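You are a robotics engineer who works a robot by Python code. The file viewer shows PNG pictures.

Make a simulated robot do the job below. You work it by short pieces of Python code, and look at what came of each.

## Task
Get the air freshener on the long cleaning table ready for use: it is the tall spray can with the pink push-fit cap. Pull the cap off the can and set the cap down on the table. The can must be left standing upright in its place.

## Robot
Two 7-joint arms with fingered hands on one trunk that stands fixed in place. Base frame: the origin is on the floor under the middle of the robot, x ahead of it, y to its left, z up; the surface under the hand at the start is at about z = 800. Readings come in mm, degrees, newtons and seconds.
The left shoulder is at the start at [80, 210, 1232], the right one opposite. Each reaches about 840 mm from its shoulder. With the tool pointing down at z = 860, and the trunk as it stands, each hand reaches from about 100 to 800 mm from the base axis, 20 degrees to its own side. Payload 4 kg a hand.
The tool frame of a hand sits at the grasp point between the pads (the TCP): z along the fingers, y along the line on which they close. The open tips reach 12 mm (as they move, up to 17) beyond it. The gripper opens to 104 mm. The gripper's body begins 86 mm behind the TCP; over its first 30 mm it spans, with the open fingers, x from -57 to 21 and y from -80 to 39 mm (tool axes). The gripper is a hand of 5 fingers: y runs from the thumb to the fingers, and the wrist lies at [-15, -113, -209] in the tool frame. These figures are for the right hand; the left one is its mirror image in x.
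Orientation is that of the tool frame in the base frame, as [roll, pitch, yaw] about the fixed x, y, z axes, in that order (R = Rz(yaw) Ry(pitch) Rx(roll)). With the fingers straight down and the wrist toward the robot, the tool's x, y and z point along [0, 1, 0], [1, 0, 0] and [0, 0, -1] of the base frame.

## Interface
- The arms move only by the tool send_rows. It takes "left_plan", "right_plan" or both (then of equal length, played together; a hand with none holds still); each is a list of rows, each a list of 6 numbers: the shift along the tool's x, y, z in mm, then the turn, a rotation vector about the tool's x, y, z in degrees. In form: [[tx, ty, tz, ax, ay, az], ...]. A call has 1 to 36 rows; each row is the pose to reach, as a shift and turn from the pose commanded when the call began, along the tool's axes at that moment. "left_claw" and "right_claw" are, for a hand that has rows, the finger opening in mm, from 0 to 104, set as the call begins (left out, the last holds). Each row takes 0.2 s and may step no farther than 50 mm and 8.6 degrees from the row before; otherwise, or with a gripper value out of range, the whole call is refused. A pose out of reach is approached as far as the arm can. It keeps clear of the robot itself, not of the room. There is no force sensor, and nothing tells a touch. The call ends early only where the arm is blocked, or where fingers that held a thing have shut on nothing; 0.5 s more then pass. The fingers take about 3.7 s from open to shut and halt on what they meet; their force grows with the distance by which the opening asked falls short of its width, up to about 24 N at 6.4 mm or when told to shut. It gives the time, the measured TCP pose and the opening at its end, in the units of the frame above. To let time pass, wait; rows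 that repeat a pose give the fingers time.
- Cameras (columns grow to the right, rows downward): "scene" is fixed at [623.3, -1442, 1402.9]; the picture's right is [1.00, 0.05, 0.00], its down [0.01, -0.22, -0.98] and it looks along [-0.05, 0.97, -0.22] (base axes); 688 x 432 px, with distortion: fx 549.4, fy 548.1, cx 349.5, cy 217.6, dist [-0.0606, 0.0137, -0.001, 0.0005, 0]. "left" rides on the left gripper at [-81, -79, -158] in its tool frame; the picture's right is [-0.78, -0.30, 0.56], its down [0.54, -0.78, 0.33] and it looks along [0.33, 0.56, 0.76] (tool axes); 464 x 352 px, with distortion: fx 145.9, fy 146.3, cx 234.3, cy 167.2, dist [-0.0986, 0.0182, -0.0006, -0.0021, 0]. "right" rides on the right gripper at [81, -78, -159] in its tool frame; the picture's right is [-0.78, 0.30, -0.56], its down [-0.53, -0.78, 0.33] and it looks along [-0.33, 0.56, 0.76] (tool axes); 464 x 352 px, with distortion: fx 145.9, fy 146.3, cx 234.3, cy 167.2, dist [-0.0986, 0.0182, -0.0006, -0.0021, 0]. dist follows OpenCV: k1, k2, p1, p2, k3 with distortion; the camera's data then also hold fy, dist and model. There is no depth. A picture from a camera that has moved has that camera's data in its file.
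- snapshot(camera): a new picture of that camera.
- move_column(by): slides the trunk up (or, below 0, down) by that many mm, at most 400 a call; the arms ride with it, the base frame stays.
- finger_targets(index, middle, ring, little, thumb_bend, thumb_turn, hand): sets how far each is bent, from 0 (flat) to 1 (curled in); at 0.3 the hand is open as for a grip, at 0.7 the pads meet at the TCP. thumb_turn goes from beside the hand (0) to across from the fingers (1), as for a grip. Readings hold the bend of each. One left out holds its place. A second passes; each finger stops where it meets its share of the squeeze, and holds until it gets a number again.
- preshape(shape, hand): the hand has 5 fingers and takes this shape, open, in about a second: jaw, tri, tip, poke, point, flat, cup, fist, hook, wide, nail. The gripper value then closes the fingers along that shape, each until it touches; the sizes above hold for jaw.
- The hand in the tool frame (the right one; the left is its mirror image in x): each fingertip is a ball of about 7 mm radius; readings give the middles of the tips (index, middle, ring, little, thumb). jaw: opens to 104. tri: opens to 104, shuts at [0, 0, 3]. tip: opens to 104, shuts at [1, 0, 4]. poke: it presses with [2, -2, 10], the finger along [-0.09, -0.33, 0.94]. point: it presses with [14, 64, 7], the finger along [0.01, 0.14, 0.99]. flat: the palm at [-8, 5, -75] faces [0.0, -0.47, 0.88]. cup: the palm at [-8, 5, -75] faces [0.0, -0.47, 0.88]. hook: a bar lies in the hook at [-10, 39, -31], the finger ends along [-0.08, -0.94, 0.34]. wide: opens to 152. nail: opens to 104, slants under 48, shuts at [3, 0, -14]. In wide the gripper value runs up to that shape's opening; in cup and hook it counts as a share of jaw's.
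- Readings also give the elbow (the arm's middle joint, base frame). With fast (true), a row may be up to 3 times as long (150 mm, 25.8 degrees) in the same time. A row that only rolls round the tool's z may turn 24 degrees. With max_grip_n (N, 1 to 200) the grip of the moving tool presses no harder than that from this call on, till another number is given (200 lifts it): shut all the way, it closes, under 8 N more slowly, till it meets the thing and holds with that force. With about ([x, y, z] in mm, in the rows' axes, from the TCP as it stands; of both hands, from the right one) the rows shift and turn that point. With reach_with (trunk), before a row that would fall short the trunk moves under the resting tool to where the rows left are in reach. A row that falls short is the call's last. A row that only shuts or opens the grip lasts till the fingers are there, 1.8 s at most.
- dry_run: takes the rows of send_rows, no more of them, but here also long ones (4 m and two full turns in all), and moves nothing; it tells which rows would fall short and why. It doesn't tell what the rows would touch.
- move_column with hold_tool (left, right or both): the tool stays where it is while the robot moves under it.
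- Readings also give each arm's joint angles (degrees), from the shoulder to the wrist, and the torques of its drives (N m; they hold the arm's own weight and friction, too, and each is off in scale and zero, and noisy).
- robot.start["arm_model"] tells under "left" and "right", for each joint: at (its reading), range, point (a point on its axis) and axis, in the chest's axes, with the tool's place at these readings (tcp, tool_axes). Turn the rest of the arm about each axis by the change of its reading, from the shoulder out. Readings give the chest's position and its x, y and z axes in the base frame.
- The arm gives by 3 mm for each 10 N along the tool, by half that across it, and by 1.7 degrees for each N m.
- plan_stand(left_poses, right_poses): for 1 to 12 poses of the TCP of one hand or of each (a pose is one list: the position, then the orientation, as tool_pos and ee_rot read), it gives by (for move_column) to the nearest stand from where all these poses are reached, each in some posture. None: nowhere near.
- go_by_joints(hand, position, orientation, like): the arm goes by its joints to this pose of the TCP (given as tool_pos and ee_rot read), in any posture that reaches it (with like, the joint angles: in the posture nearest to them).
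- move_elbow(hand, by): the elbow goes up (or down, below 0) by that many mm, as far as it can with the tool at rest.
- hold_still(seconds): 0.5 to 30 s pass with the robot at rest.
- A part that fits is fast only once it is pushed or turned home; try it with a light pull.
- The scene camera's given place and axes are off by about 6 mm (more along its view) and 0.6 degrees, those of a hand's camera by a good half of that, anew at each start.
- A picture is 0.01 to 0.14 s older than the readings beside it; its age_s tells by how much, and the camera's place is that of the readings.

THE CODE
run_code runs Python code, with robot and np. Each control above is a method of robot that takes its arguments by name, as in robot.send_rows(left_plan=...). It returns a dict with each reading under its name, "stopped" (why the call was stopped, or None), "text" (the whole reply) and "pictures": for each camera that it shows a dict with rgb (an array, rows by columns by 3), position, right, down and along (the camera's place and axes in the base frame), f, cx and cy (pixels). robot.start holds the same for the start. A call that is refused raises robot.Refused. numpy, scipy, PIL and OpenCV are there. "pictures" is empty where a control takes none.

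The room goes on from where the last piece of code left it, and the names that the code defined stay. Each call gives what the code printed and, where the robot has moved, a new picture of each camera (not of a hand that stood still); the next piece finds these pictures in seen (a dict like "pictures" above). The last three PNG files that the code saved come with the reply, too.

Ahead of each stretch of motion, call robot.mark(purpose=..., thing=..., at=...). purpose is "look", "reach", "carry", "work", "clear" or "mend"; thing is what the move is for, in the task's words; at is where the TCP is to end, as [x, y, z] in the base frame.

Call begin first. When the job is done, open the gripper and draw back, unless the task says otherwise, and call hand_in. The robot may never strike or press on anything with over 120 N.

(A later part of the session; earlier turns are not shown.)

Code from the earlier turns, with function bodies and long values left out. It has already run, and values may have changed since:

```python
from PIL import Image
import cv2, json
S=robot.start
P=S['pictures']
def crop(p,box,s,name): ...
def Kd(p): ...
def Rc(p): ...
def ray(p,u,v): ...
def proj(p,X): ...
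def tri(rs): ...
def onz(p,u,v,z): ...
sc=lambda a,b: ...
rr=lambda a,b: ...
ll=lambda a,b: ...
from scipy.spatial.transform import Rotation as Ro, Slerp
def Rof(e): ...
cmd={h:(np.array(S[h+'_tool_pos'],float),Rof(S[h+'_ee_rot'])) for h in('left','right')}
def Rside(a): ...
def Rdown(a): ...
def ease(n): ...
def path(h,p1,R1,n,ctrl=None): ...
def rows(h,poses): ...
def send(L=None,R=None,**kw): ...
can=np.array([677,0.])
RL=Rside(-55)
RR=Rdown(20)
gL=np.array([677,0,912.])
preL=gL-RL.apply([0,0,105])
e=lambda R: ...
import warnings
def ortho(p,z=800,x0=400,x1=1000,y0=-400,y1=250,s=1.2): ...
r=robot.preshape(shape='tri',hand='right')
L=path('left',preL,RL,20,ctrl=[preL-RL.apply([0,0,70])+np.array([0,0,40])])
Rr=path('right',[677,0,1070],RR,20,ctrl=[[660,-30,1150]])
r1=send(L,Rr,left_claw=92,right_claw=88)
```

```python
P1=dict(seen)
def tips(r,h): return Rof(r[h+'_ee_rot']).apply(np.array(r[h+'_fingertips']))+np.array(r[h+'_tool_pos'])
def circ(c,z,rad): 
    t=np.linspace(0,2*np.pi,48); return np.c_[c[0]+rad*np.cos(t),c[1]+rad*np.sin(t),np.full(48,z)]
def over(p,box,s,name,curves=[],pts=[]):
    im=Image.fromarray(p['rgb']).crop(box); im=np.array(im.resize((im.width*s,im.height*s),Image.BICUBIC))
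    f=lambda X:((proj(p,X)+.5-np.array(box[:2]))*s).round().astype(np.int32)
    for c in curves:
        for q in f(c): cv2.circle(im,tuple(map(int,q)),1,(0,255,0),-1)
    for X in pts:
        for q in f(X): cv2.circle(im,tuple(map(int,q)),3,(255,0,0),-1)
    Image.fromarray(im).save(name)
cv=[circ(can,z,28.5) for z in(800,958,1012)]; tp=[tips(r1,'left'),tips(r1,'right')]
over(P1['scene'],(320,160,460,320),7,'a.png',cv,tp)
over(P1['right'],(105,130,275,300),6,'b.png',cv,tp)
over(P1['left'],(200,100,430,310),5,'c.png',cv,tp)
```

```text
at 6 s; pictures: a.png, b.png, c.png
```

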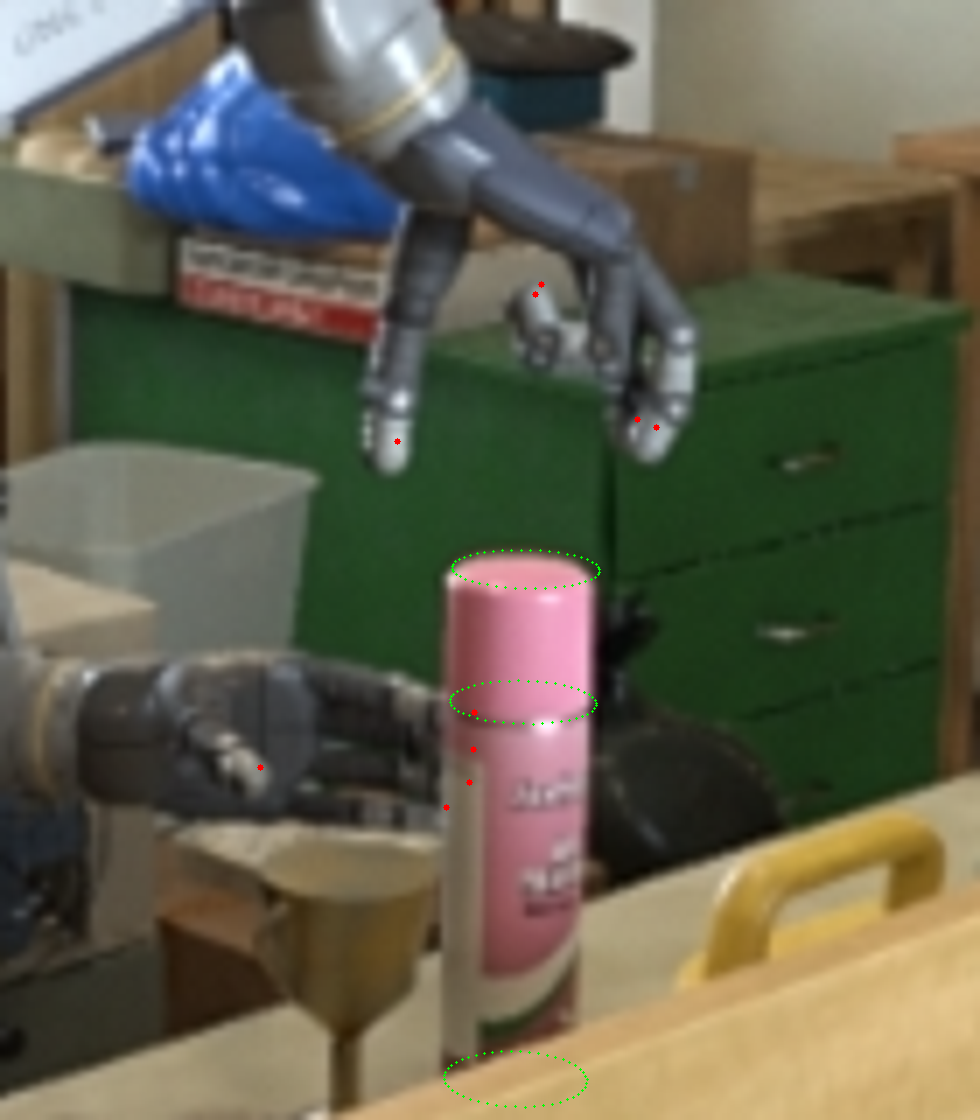

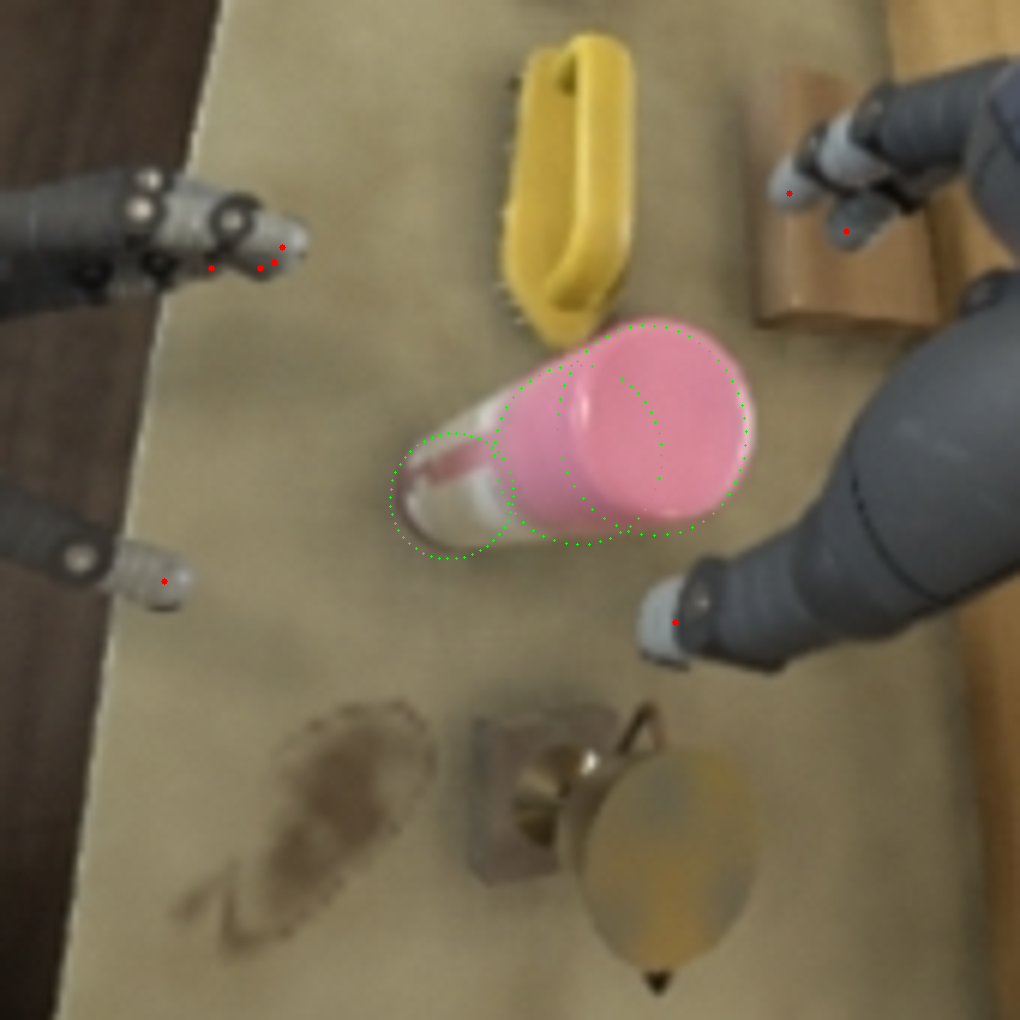

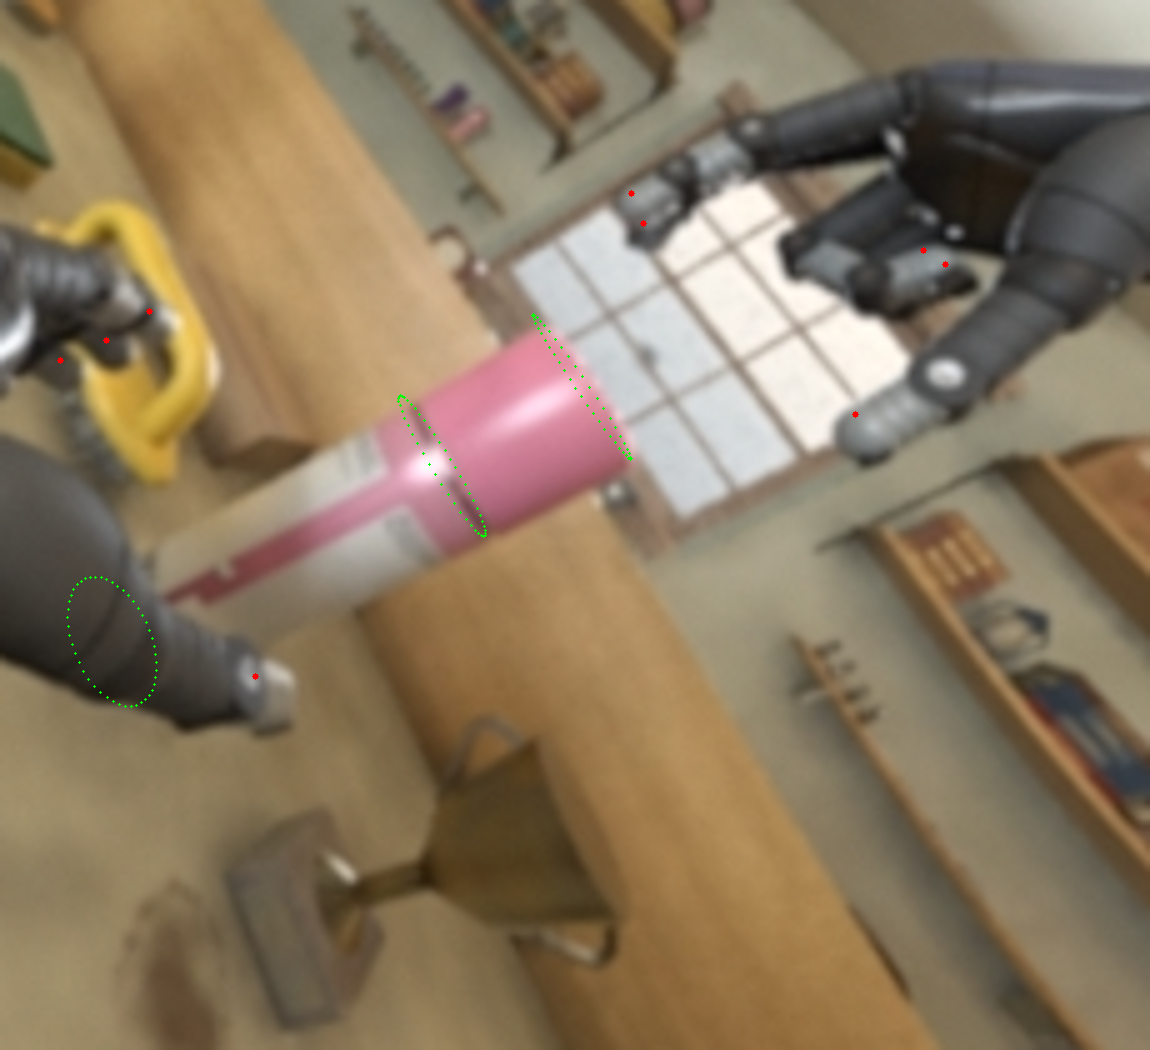

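```python
can=np.array([680.5,-0.3])
gL=np.array([*can,912.]); gR=np.array([*can,993.])
robot.mark(purpose='reach',thing='air freshener can and its pink cap',at=list(gL))
r2=send(path('left',gL,RL,9),path('right',gR,RR,9),left_claw=80,right_claw=78)
P2={k:robot.snapshot(camera=k)['pictures'][k] for k in('scene','left','right')}
cv=[circ((679,1.3),z,28) for z in(800,958,1012)]; tp=[tips(r2,'left'),tips(r2,'right')]
over(P2['scene'],(320,170,460,320),7,'a.png',cv,tp)
over(P2['right'],(125,120,285,290),6,'b.png',cv,tp)
over(P2['left'],(180,80,400,300),5,'c.png',cv,tp)
```

```text
time_s: 8.1
left_tool_pos: [679.5, -0.3, 912.3]
left_ee_rot: [144.8, 89.8, 89.6]
left_finger_gap: 80.2
left_shape: jaw
left_bend: [0.39, 0.39, 0.39, 0.39, 0.39, 0.98]
left_fingertips: [[-6.0, 47.0, 4.4], [10.7, 46.5, 3.2], [26.7, 48.6, 0.0], [43.0, 49.1, -15.0], [0.5, -47.9, 3.9]]
left_joint angles: [-50.9, 46.9, 95.9, 53.6, 71.8, -41.4, -45.2]
left_joint torques: [-0.18, 15.53, -5.07, 2.7, 0.6, -1.07, -0.16]
left_elbow: [202.9, 24.6, 1029.2]
right_tool_pos: [677.9, 0.9, 992.0]
right_ee_rot: [-179.9, 0.0, 109.7]
right_finger_gap: 80.3
right_shape: tri
right_bend: [0.4, 0.4, 0.95, 0.96, 0.39, 0.99]
right_fingertips: [[9.3, 46.3, 3.6], [-9.1, 45.9, 3.9], [-25.0, -6.9, -55.4], [-36.4, -7.6, -60.6], [0.1, -47.3, 2.4]]
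right_joint angles: [3.4, 70.7, -54.9, 52.7, 40.3, -68.3, 19.7]
right_joint torques: [0.2, 15.23, 2.41, 3.78, -0.27, 0.84, -0.01]
right_elbow: [357.4, -240.9, 1120.1]
left joints allow a turn about the tool's z of: [50.0, -140.0]
right joints allow a turn about the tool's z of: [70.0, -50.0]
trunk travel left (down, up): [-607.0, 233.0]
chest position: [3.0, -0.7, 1231.9]
chest axes: [[1.0, 0.0, -0.0033], [0.0, 1.0, 0.0003], [0.0033, -0.0003, 1.0]]
at 8 s; pictures: scene, right, left, a.png, b.png, c.png
```

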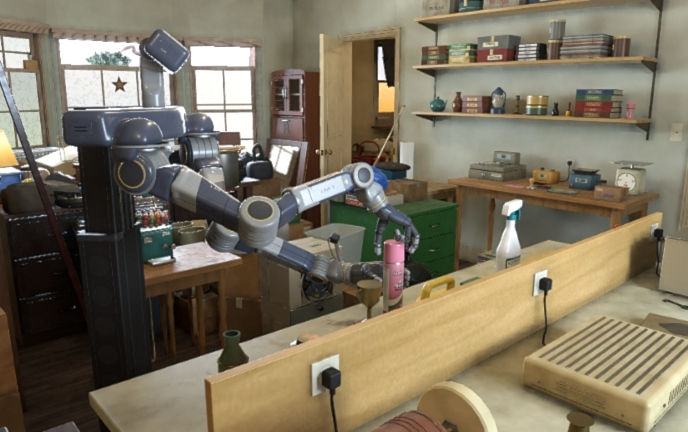

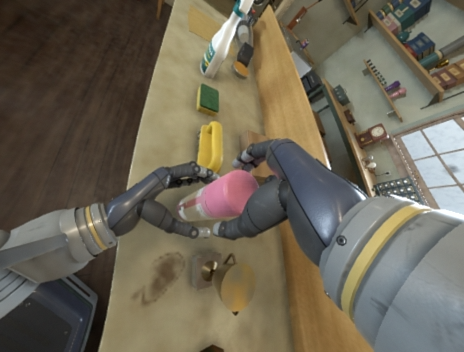

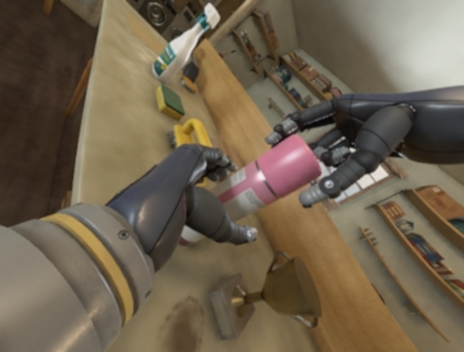

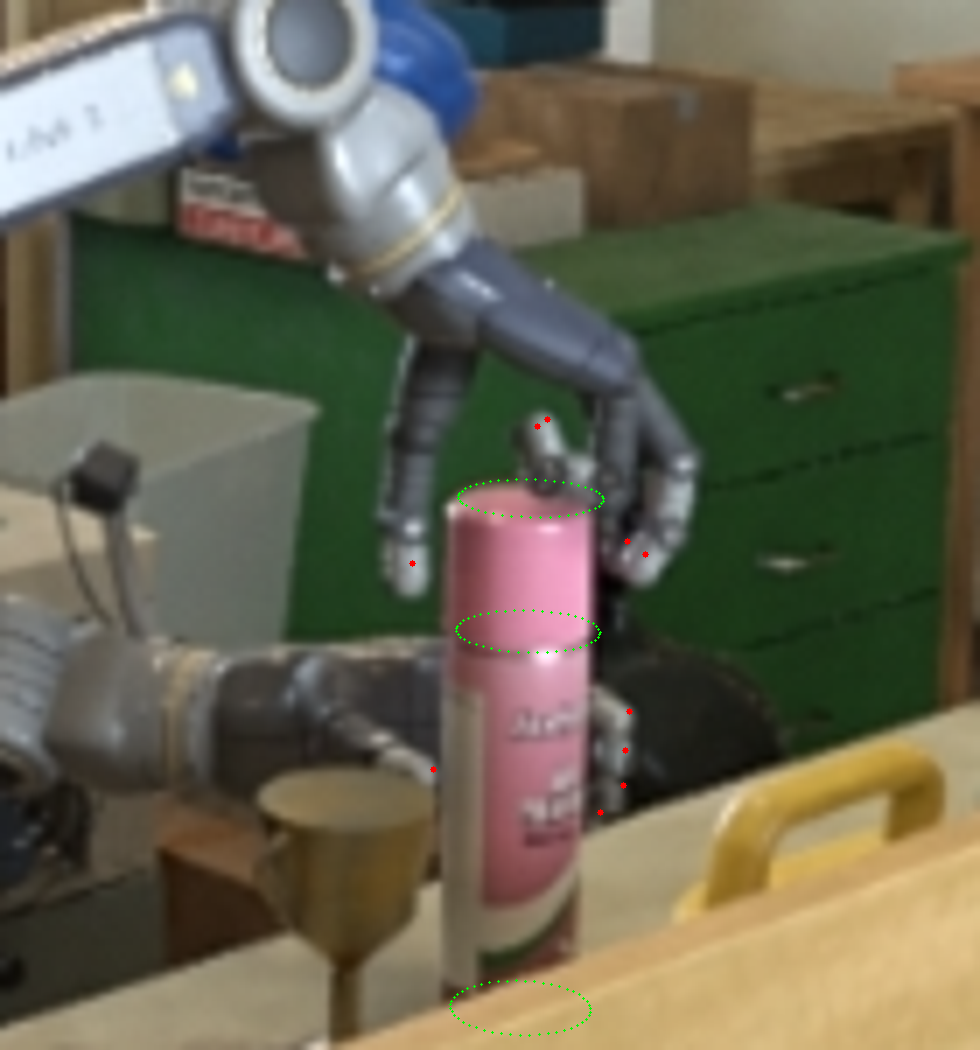

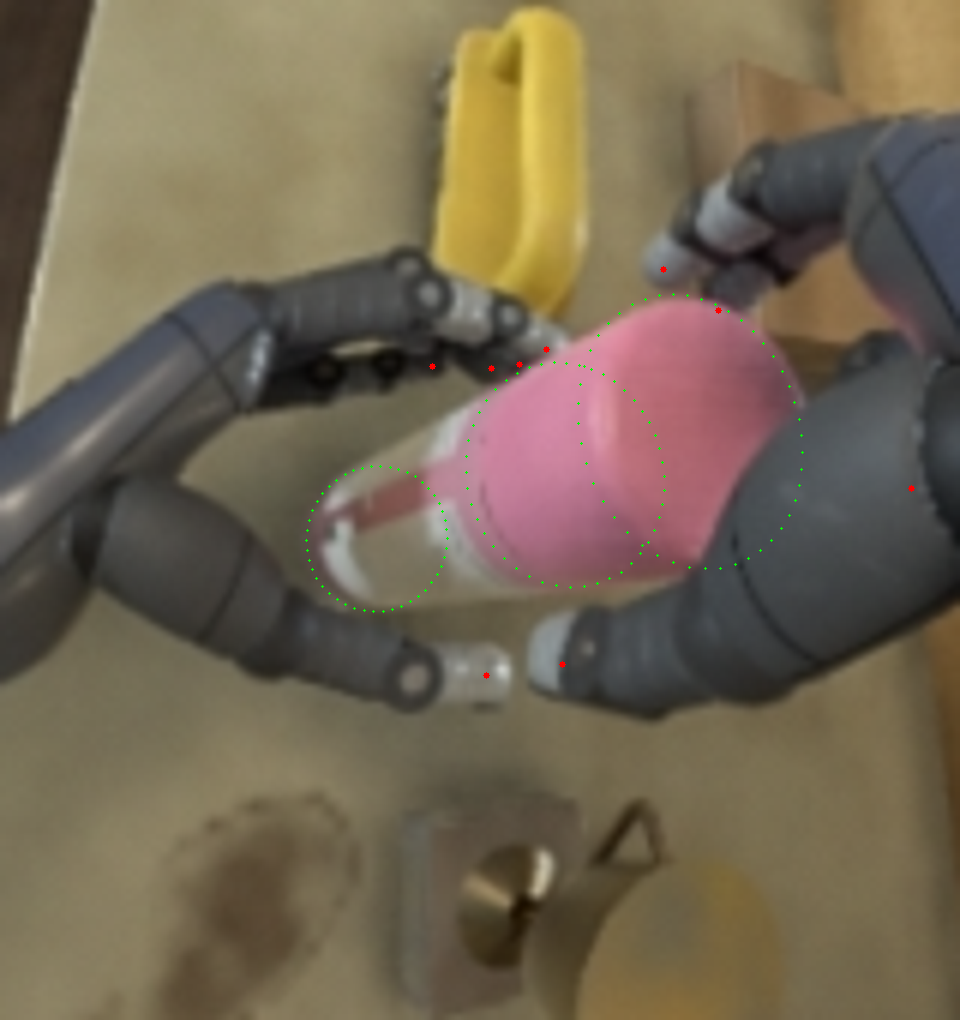

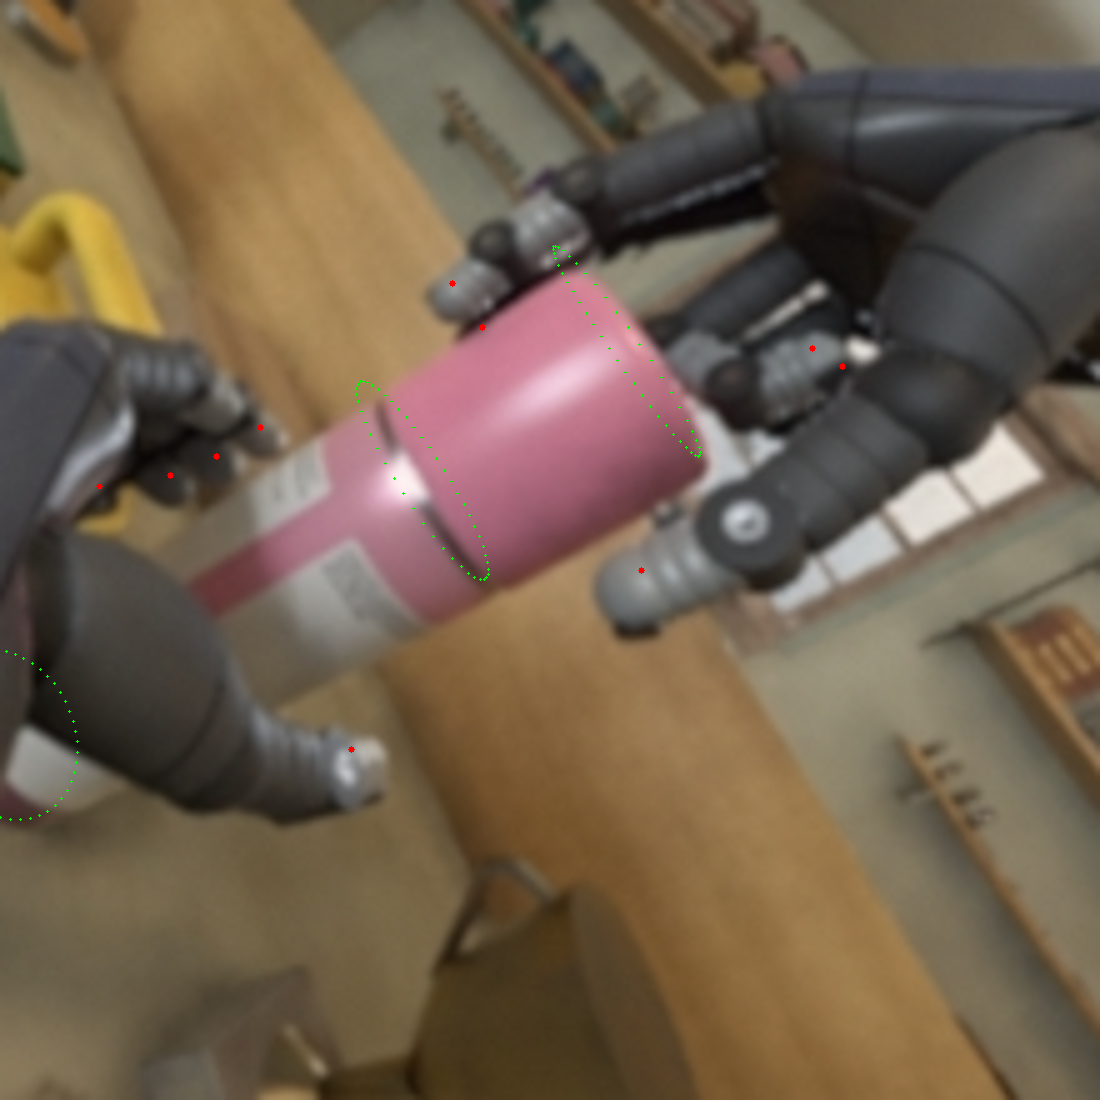

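```python
robot.mark(purpose='reach',thing='air freshener can',at=list(gL))
r3=send([(gL,RL)]*3,None,left_claw=47)
def look(r,zs=(800,958,1012),c=(679,1.3)):
    Q={k:robot.snapshot(camera=k)['pictures'][k] for k in('scene','left','right')}
    cv=[circ(c,z,28) for z in zs]; tp=[tips(r,'left'),tips(r,'right')]
    over(Q['scene'],(320,170,460,320),7,'a.png',cv,tp)
    over(Q['right'],(125,120,285,290),6,'b.png',cv,tp)
    over(Q['left'],(180,80,400,300),5,'c.png',cv,tp)
    return Q
P3=look(r3)
```

```text
time_s: 9.8
left_tool_pos: [679.6, 0.0, 912.2]
left_ee_rot: [129.3, 89.7, 74.2]
left_finger_gap: 50.2
left_shape: jaw
left_bend: [0.5, 0.5, 0.5, 0.54, 0.52, 1.0]
left_fingertips: [[-5.9, 32.8, 3.6], [10.5, 32.7, 3.8], [27.8, 33.1, -0.7], [43.3, 31.1, -11.6], [0.3, -33.6, 3.1]]
left_joint angles: [-50.9, 46.9, 95.9, 53.6, 71.9, -41.5, -45.4]
left_joint torques: [-0.9, 15.24, -4.82, 2.3, 0.44, -1.09, -0.11]
left_elbow: [204.9, 26.9, 1030.0]
right_tool_pos: [678.0, 0.9, 992.2]
right_ee_rot: [-179.9, 0.0, 109.7]
right_finger_gap: 80.3
right_shape: tri
right_bend: [0.4, 0.4, 0.95, 0.96, 0.39, 0.99]
right_fingertips: [[9.3, 46.3, 3.6], [-9.1, 45.9, 3.9], [-25.0, -6.9, -55.4], [-36.4, -7.6, -60.6], [0.1, -47.3, 2.4]]
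right_joint angles: [3.5, 70.7, -54.9, 52.7, 40.3, -68.3, 19.7]
right_joint torques: [0.02, 14.88, 2.3, 4.04, -0.26, 0.85, -0.11]
right_elbow: [357.4, -240.9, 1120.1]
left joints allow a turn about the tool's z of: [50.0, -140.0]
trunk travel left (down, up): [-607.0, 233.0]
chest position: [3.1, -0.7, 1231.9]
chest axes: [[1.0, 0.0, -0.0033], [0.0, 1.0, 0.0004], [0.0033, -0.0004, 1.0]]
at 10 s; pictures: scene, left, a.png, b.png, c.png
```

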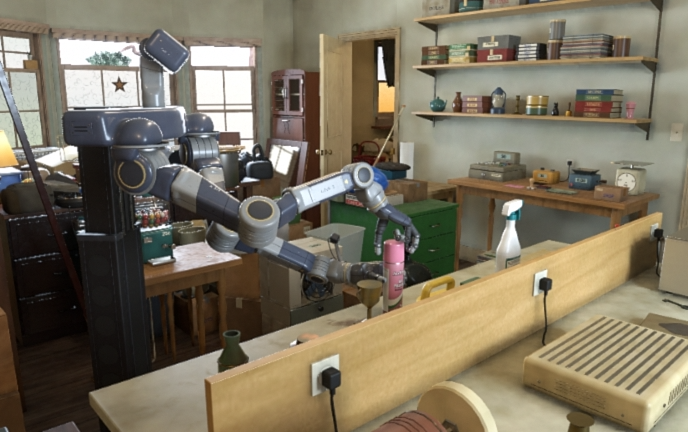

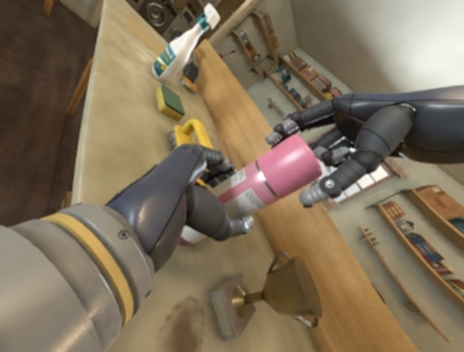

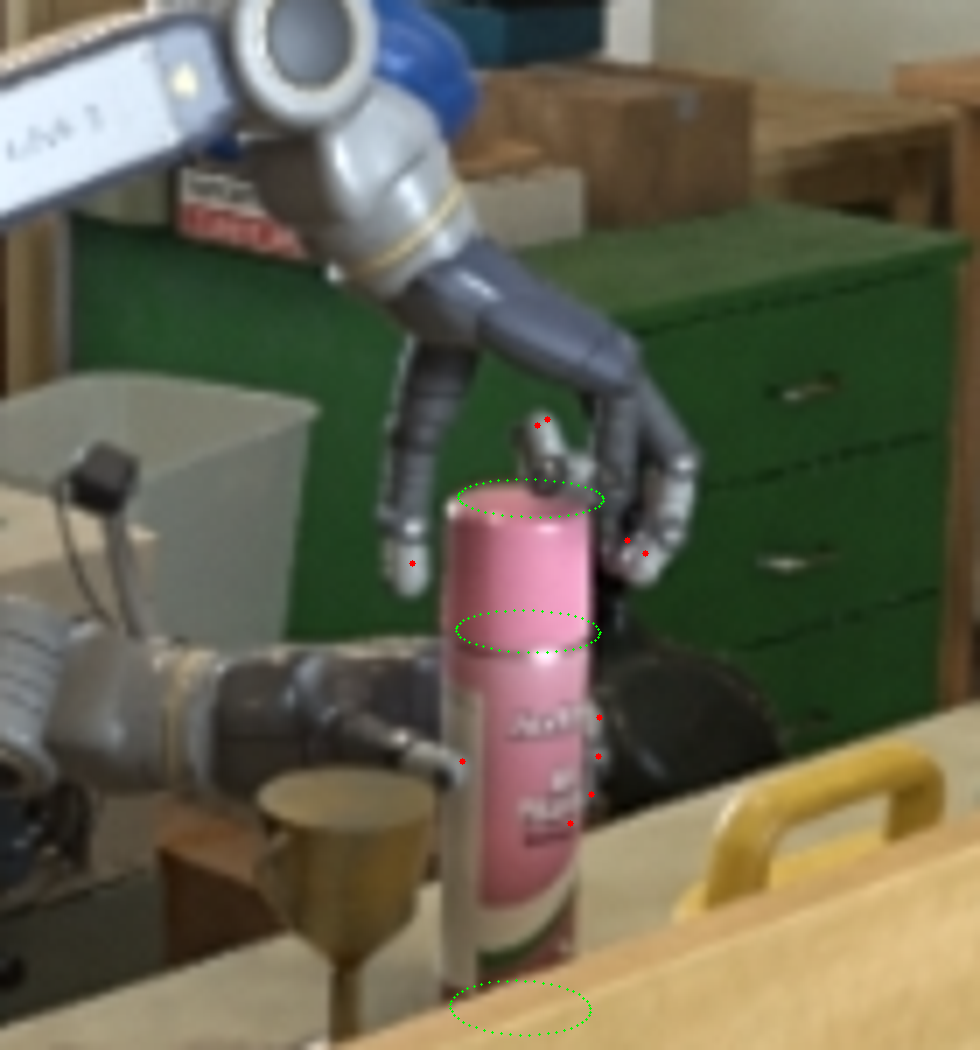

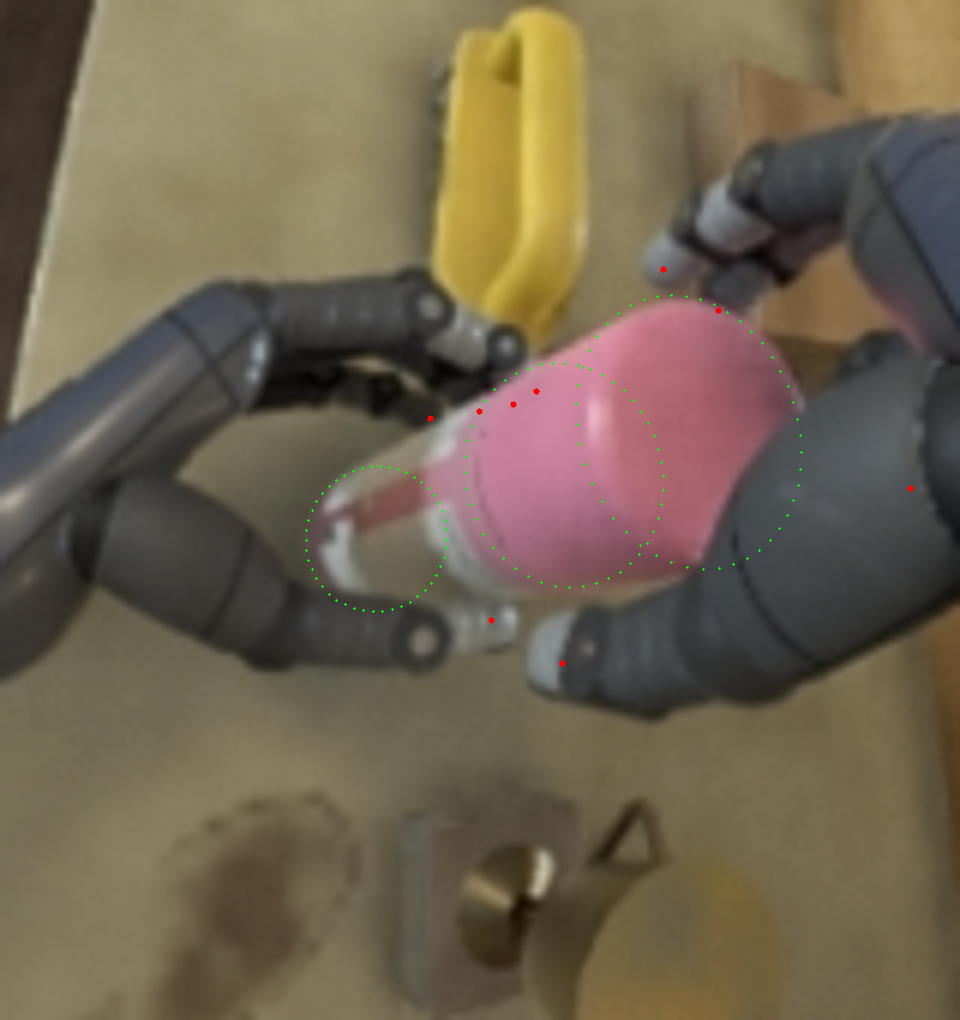

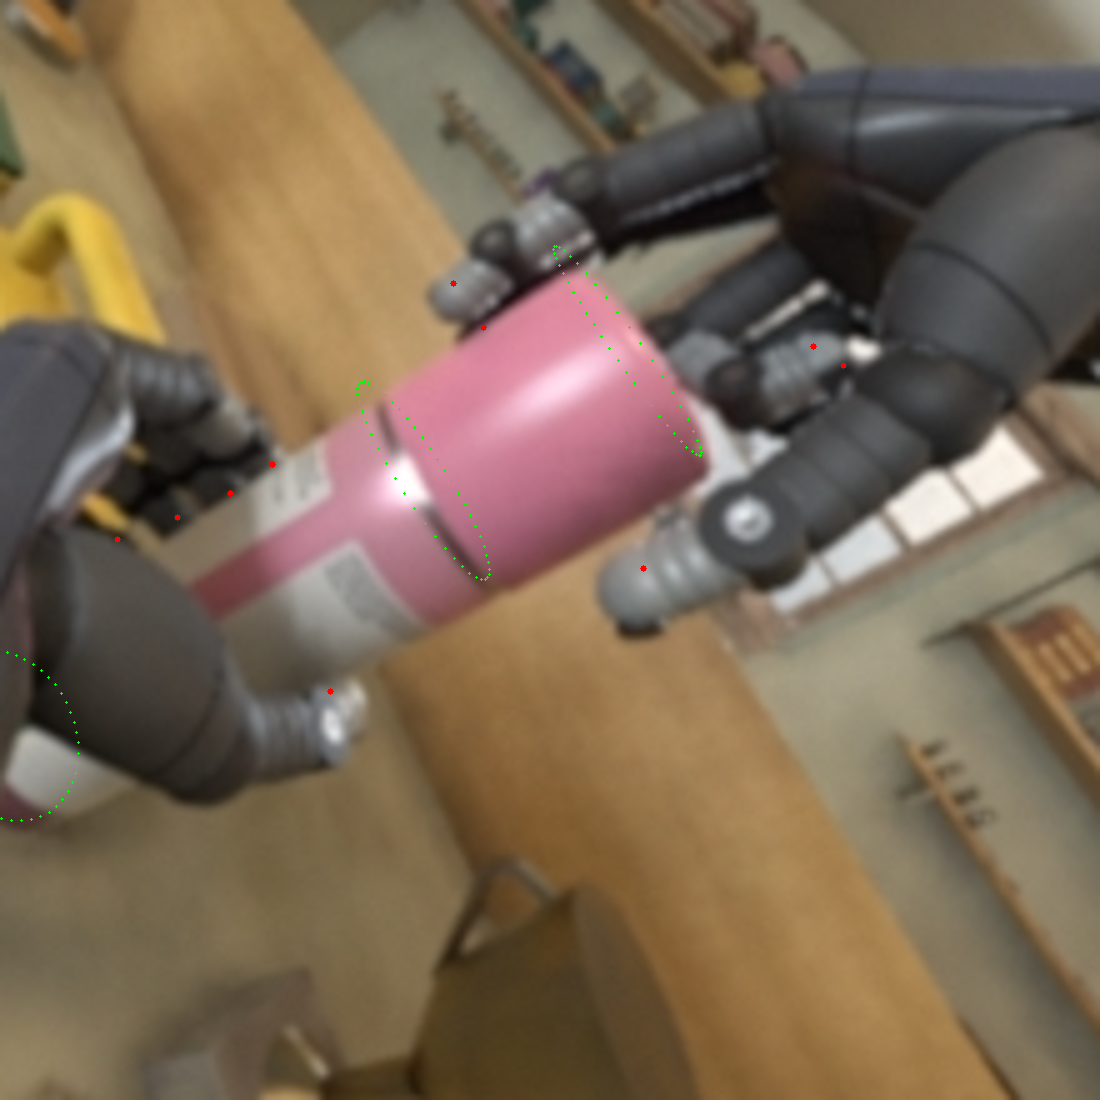

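```python
robot.mark(purpose='reach',thing='pink cap',at=list(gR))
r4=send([(gL,RL)]*2,[(gR,RR)]*2,left_claw=0,right_claw=0)
P4=look(r4)
```

```text
time_s: 12.1
left_tool_pos: [679.4, -0.1, 912.2]
left_ee_rot: [129.3, 89.7, 74.2]
left_finger_gap: 46.2
left_shape: jaw
left_bend: [0.51, 0.51, 0.51, 0.54, 0.55, 1.0]
left_fingertips: [[-6.2, 31.5, 4.3], [11.8, 31.7, 3.5], [27.7, 31.6, -0.5], [42.9, 29.9, -11.9], [0.5, -32.5, 3.3]]
left_joint angles: [-50.9, 46.9, 95.9, 53.6, 71.9, -41.5, -45.4]
left_joint torques: [-0.54, 14.87, -4.41, 2.63, 0.57, -1.02, -0.12]
left_elbow: [202.2, 25.2, 1028.7]
right_tool_pos: [678.2, 1.0, 991.8]
right_ee_rot: [-179.9, 0.0, 109.7]
right_finger_gap: 43.6
right_shape: tri
right_bend: [0.53, 0.53, 1.0, 1.0, 0.55, 1.0]
right_fingertips: [[9.2, 29.0, 3.8], [-8.7, 29.3, 4.3], [-25.0, -6.5, -61.8], [-35.7, -8.4, -67.4], [1.3, -35.2, 3.1]]
right_joint angles: [3.5, 70.7, -54.9, 52.7, 40.3, -68.2, 19.7]
right_joint torques: [0.09, 15.07, 2.15, 4.3, -0.28, 0.8, -0.12]
right_elbow: [357.4, -240.9, 1120.1]
left joints allow a turn about the tool's z of: [50.0, -140.0]
right joints allow a turn about the tool's z of: [70.0, -50.0]
trunk travel left (down, up): [-607.0, 233.0]
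chest position: [3.2, -0.6, 1231.9]
chest axes: [[1.0, 0.0, -0.0034], [0.0, 1.0, 0.0003], [0.0034, -0.0003, 1.0]]
at 12 s; pictures: scene, right, left, a.png, b.png, c.png
```

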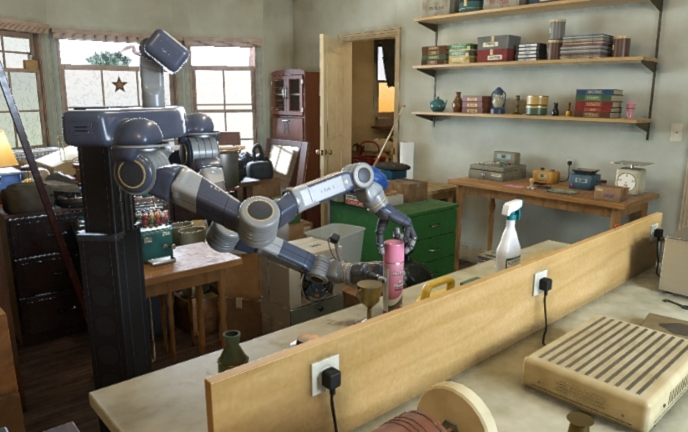

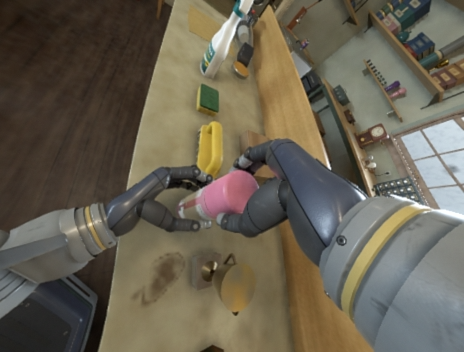

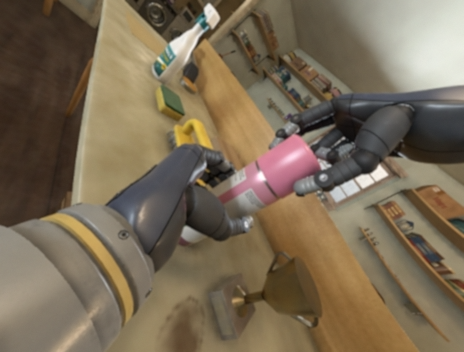

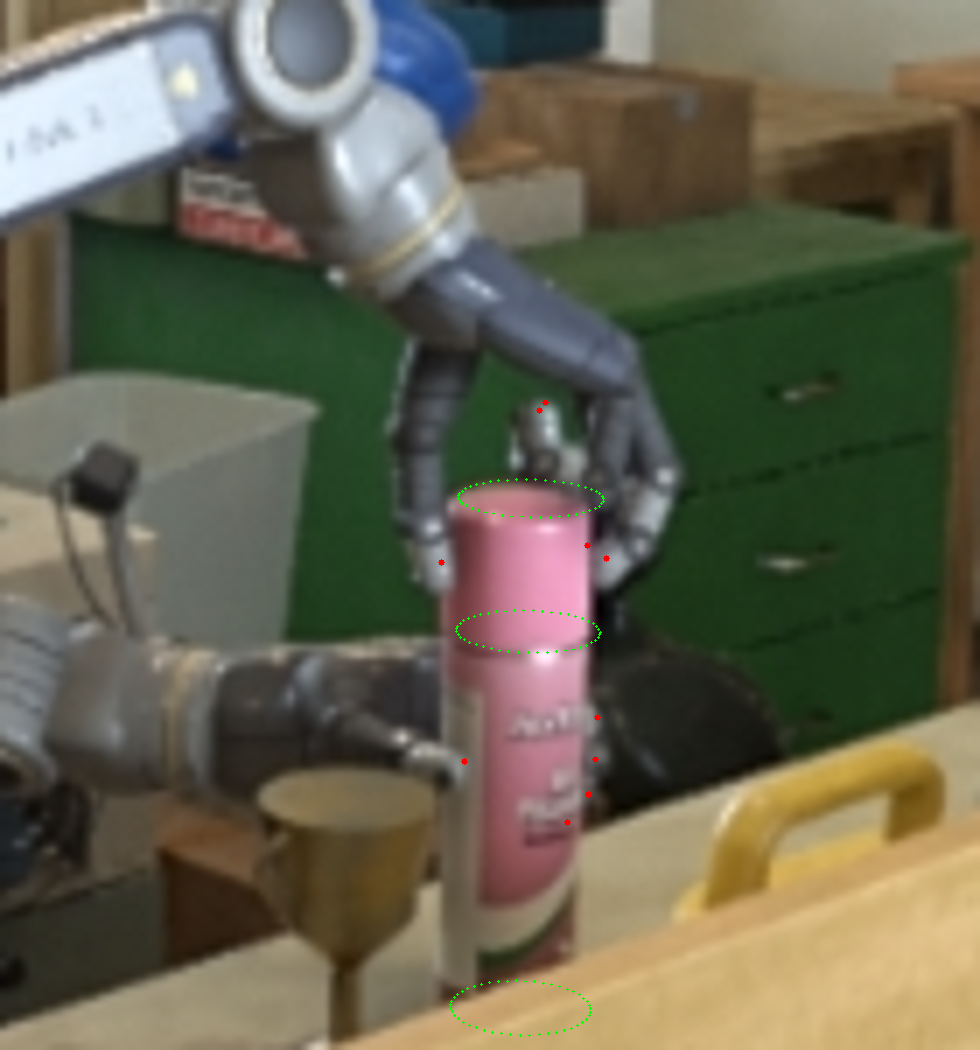

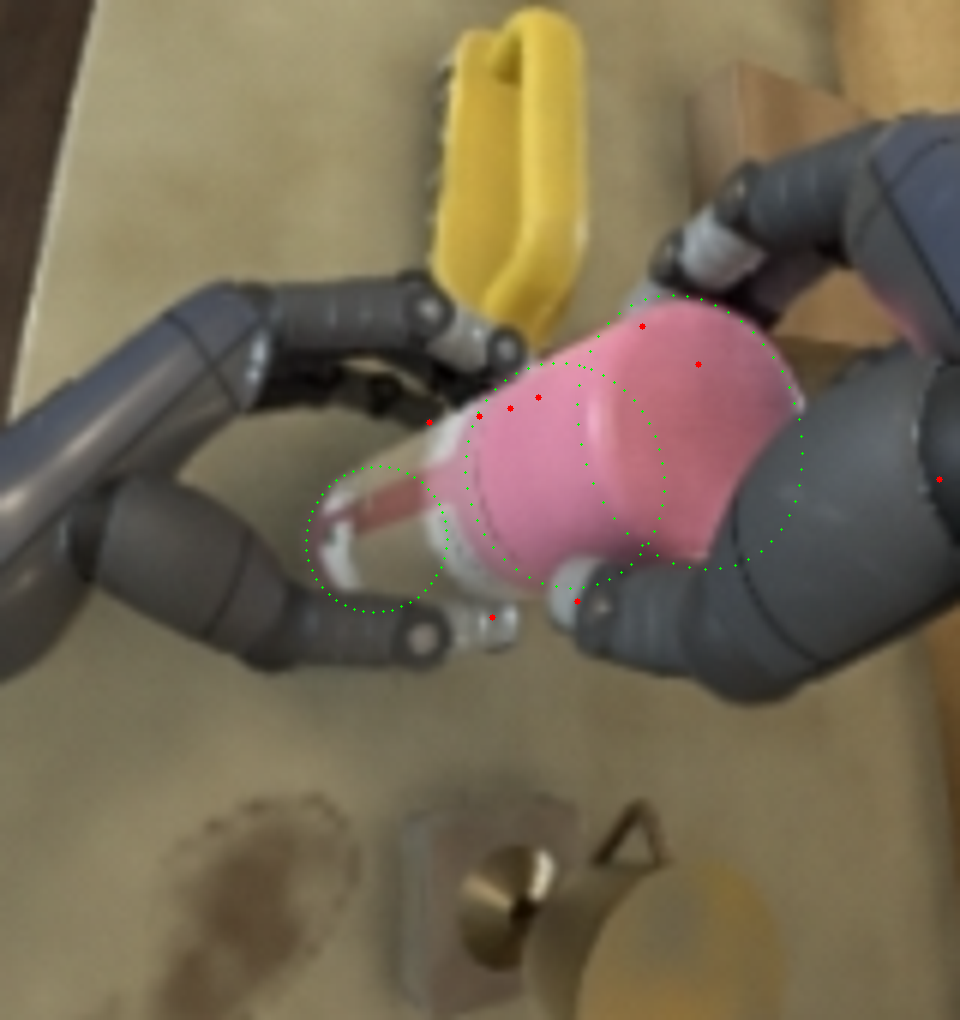

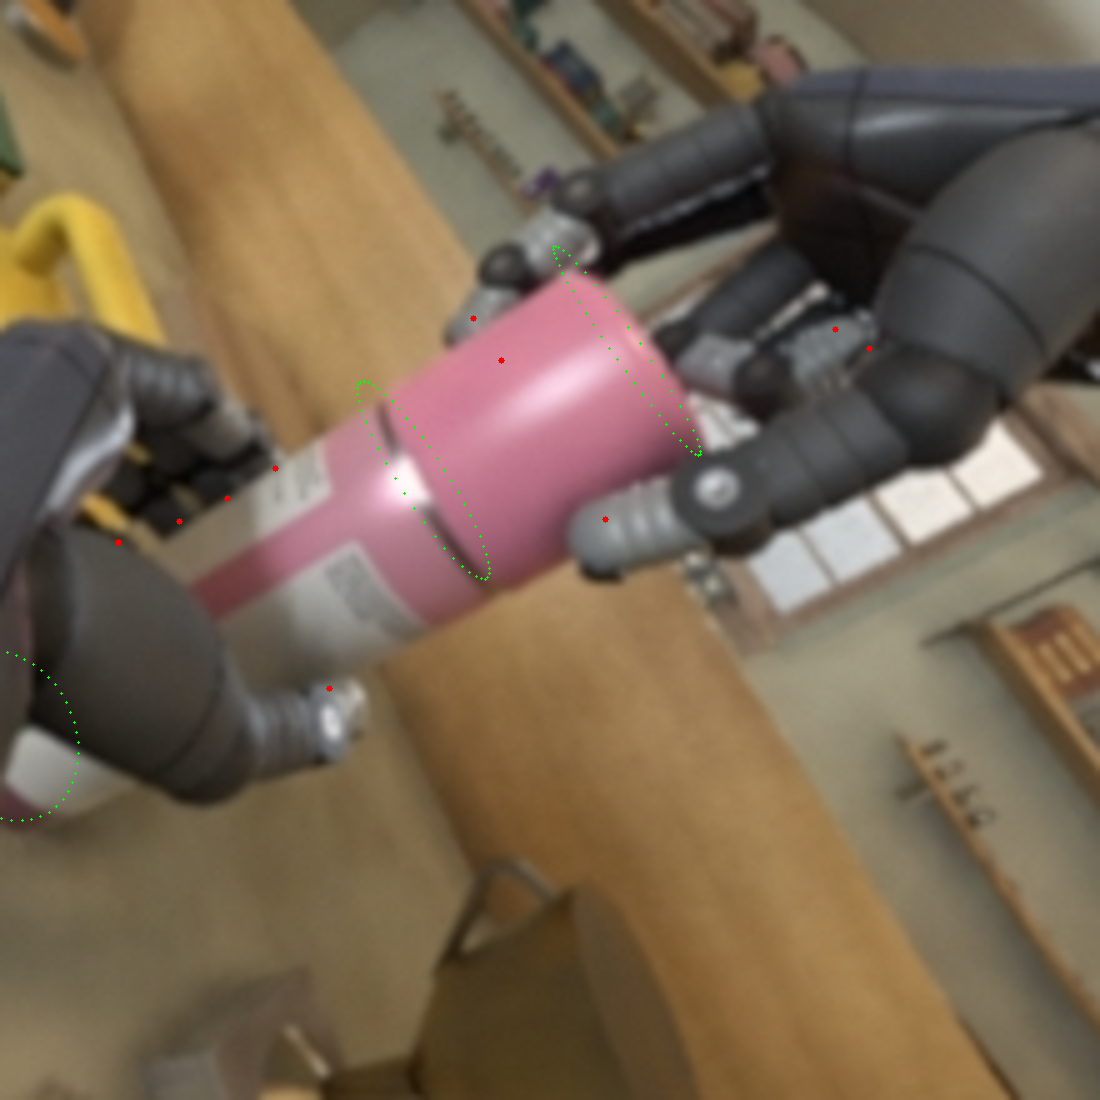

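```python
robot.mark(purpose='work',thing='pink cap',at=list(gR+[0,0,20]))
r5=send(None,path('right',gR+[0,0,20],RR,9))
P5=look(r5)
```

```text
time_s: 14.1
left_tool_pos: [679.4, -0.3, 912.2]
left_ee_rot: [140.6, 89.7, 85.6]
left_finger_gap: 45.6
left_shape: jaw
left_bend: [0.51, 0.51, 0.51, 0.55, 0.55, 1.0]
left_fingertips: [[-6.2, 31.5, 4.3], [11.8, 31.7, 3.5], [27.7, 31.6, -0.5], [41.9, 30.3, -11.5], [-0.5, -33.7, 2.9]]
left_joint angles: [-51.0, 46.9, 95.9, 53.7, 71.8, -41.4, -45.2]
left_joint torques: [-0.17, 14.79, -4.39, 2.78, 0.62, -0.97, -0.2]
left_elbow: [202.2, 25.2, 1028.7]
right_tool_pos: [679.6, -0.8, 1011.7]
right_ee_rot: [-179.9, 0.0, 109.7]
right_finger_gap: 42.8
right_shape: tri
right_bend: [0.53, 0.53, 1.0, 1.0, 0.55, 1.0]
right_fingertips: [[9.7, 28.4, 4.0], [-8.7, 29.3, 4.3], [-25.0, -5.1, -64.3], [-36.7, -5.5, -71.4], [-0.4, -34.7, 3.4]]
right_joint angles: [3.7, 73.0, -55.3, 53.0, 42.1, -70.0, 19.9]
right_joint torques: [-0.36, 15.34, 2.39, 3.21, -0.3, 0.74, -0.1]
right_elbow: [361.3, -245.4, 1136.6]
right joints allow a turn about the tool's z of: [70.0, -60.0]
trunk travel left (down, up): [-607.0, 233.0]
chest position: [3.0, -0.9, 1231.7]
chest axes: [[1.0, 0.0, -0.0032], [0.0, 1.0, 0.0005], [0.0032, -0.0005, 1.0]]
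at 14 s; pictures: scene, right, a.png, b.png, c.png
```

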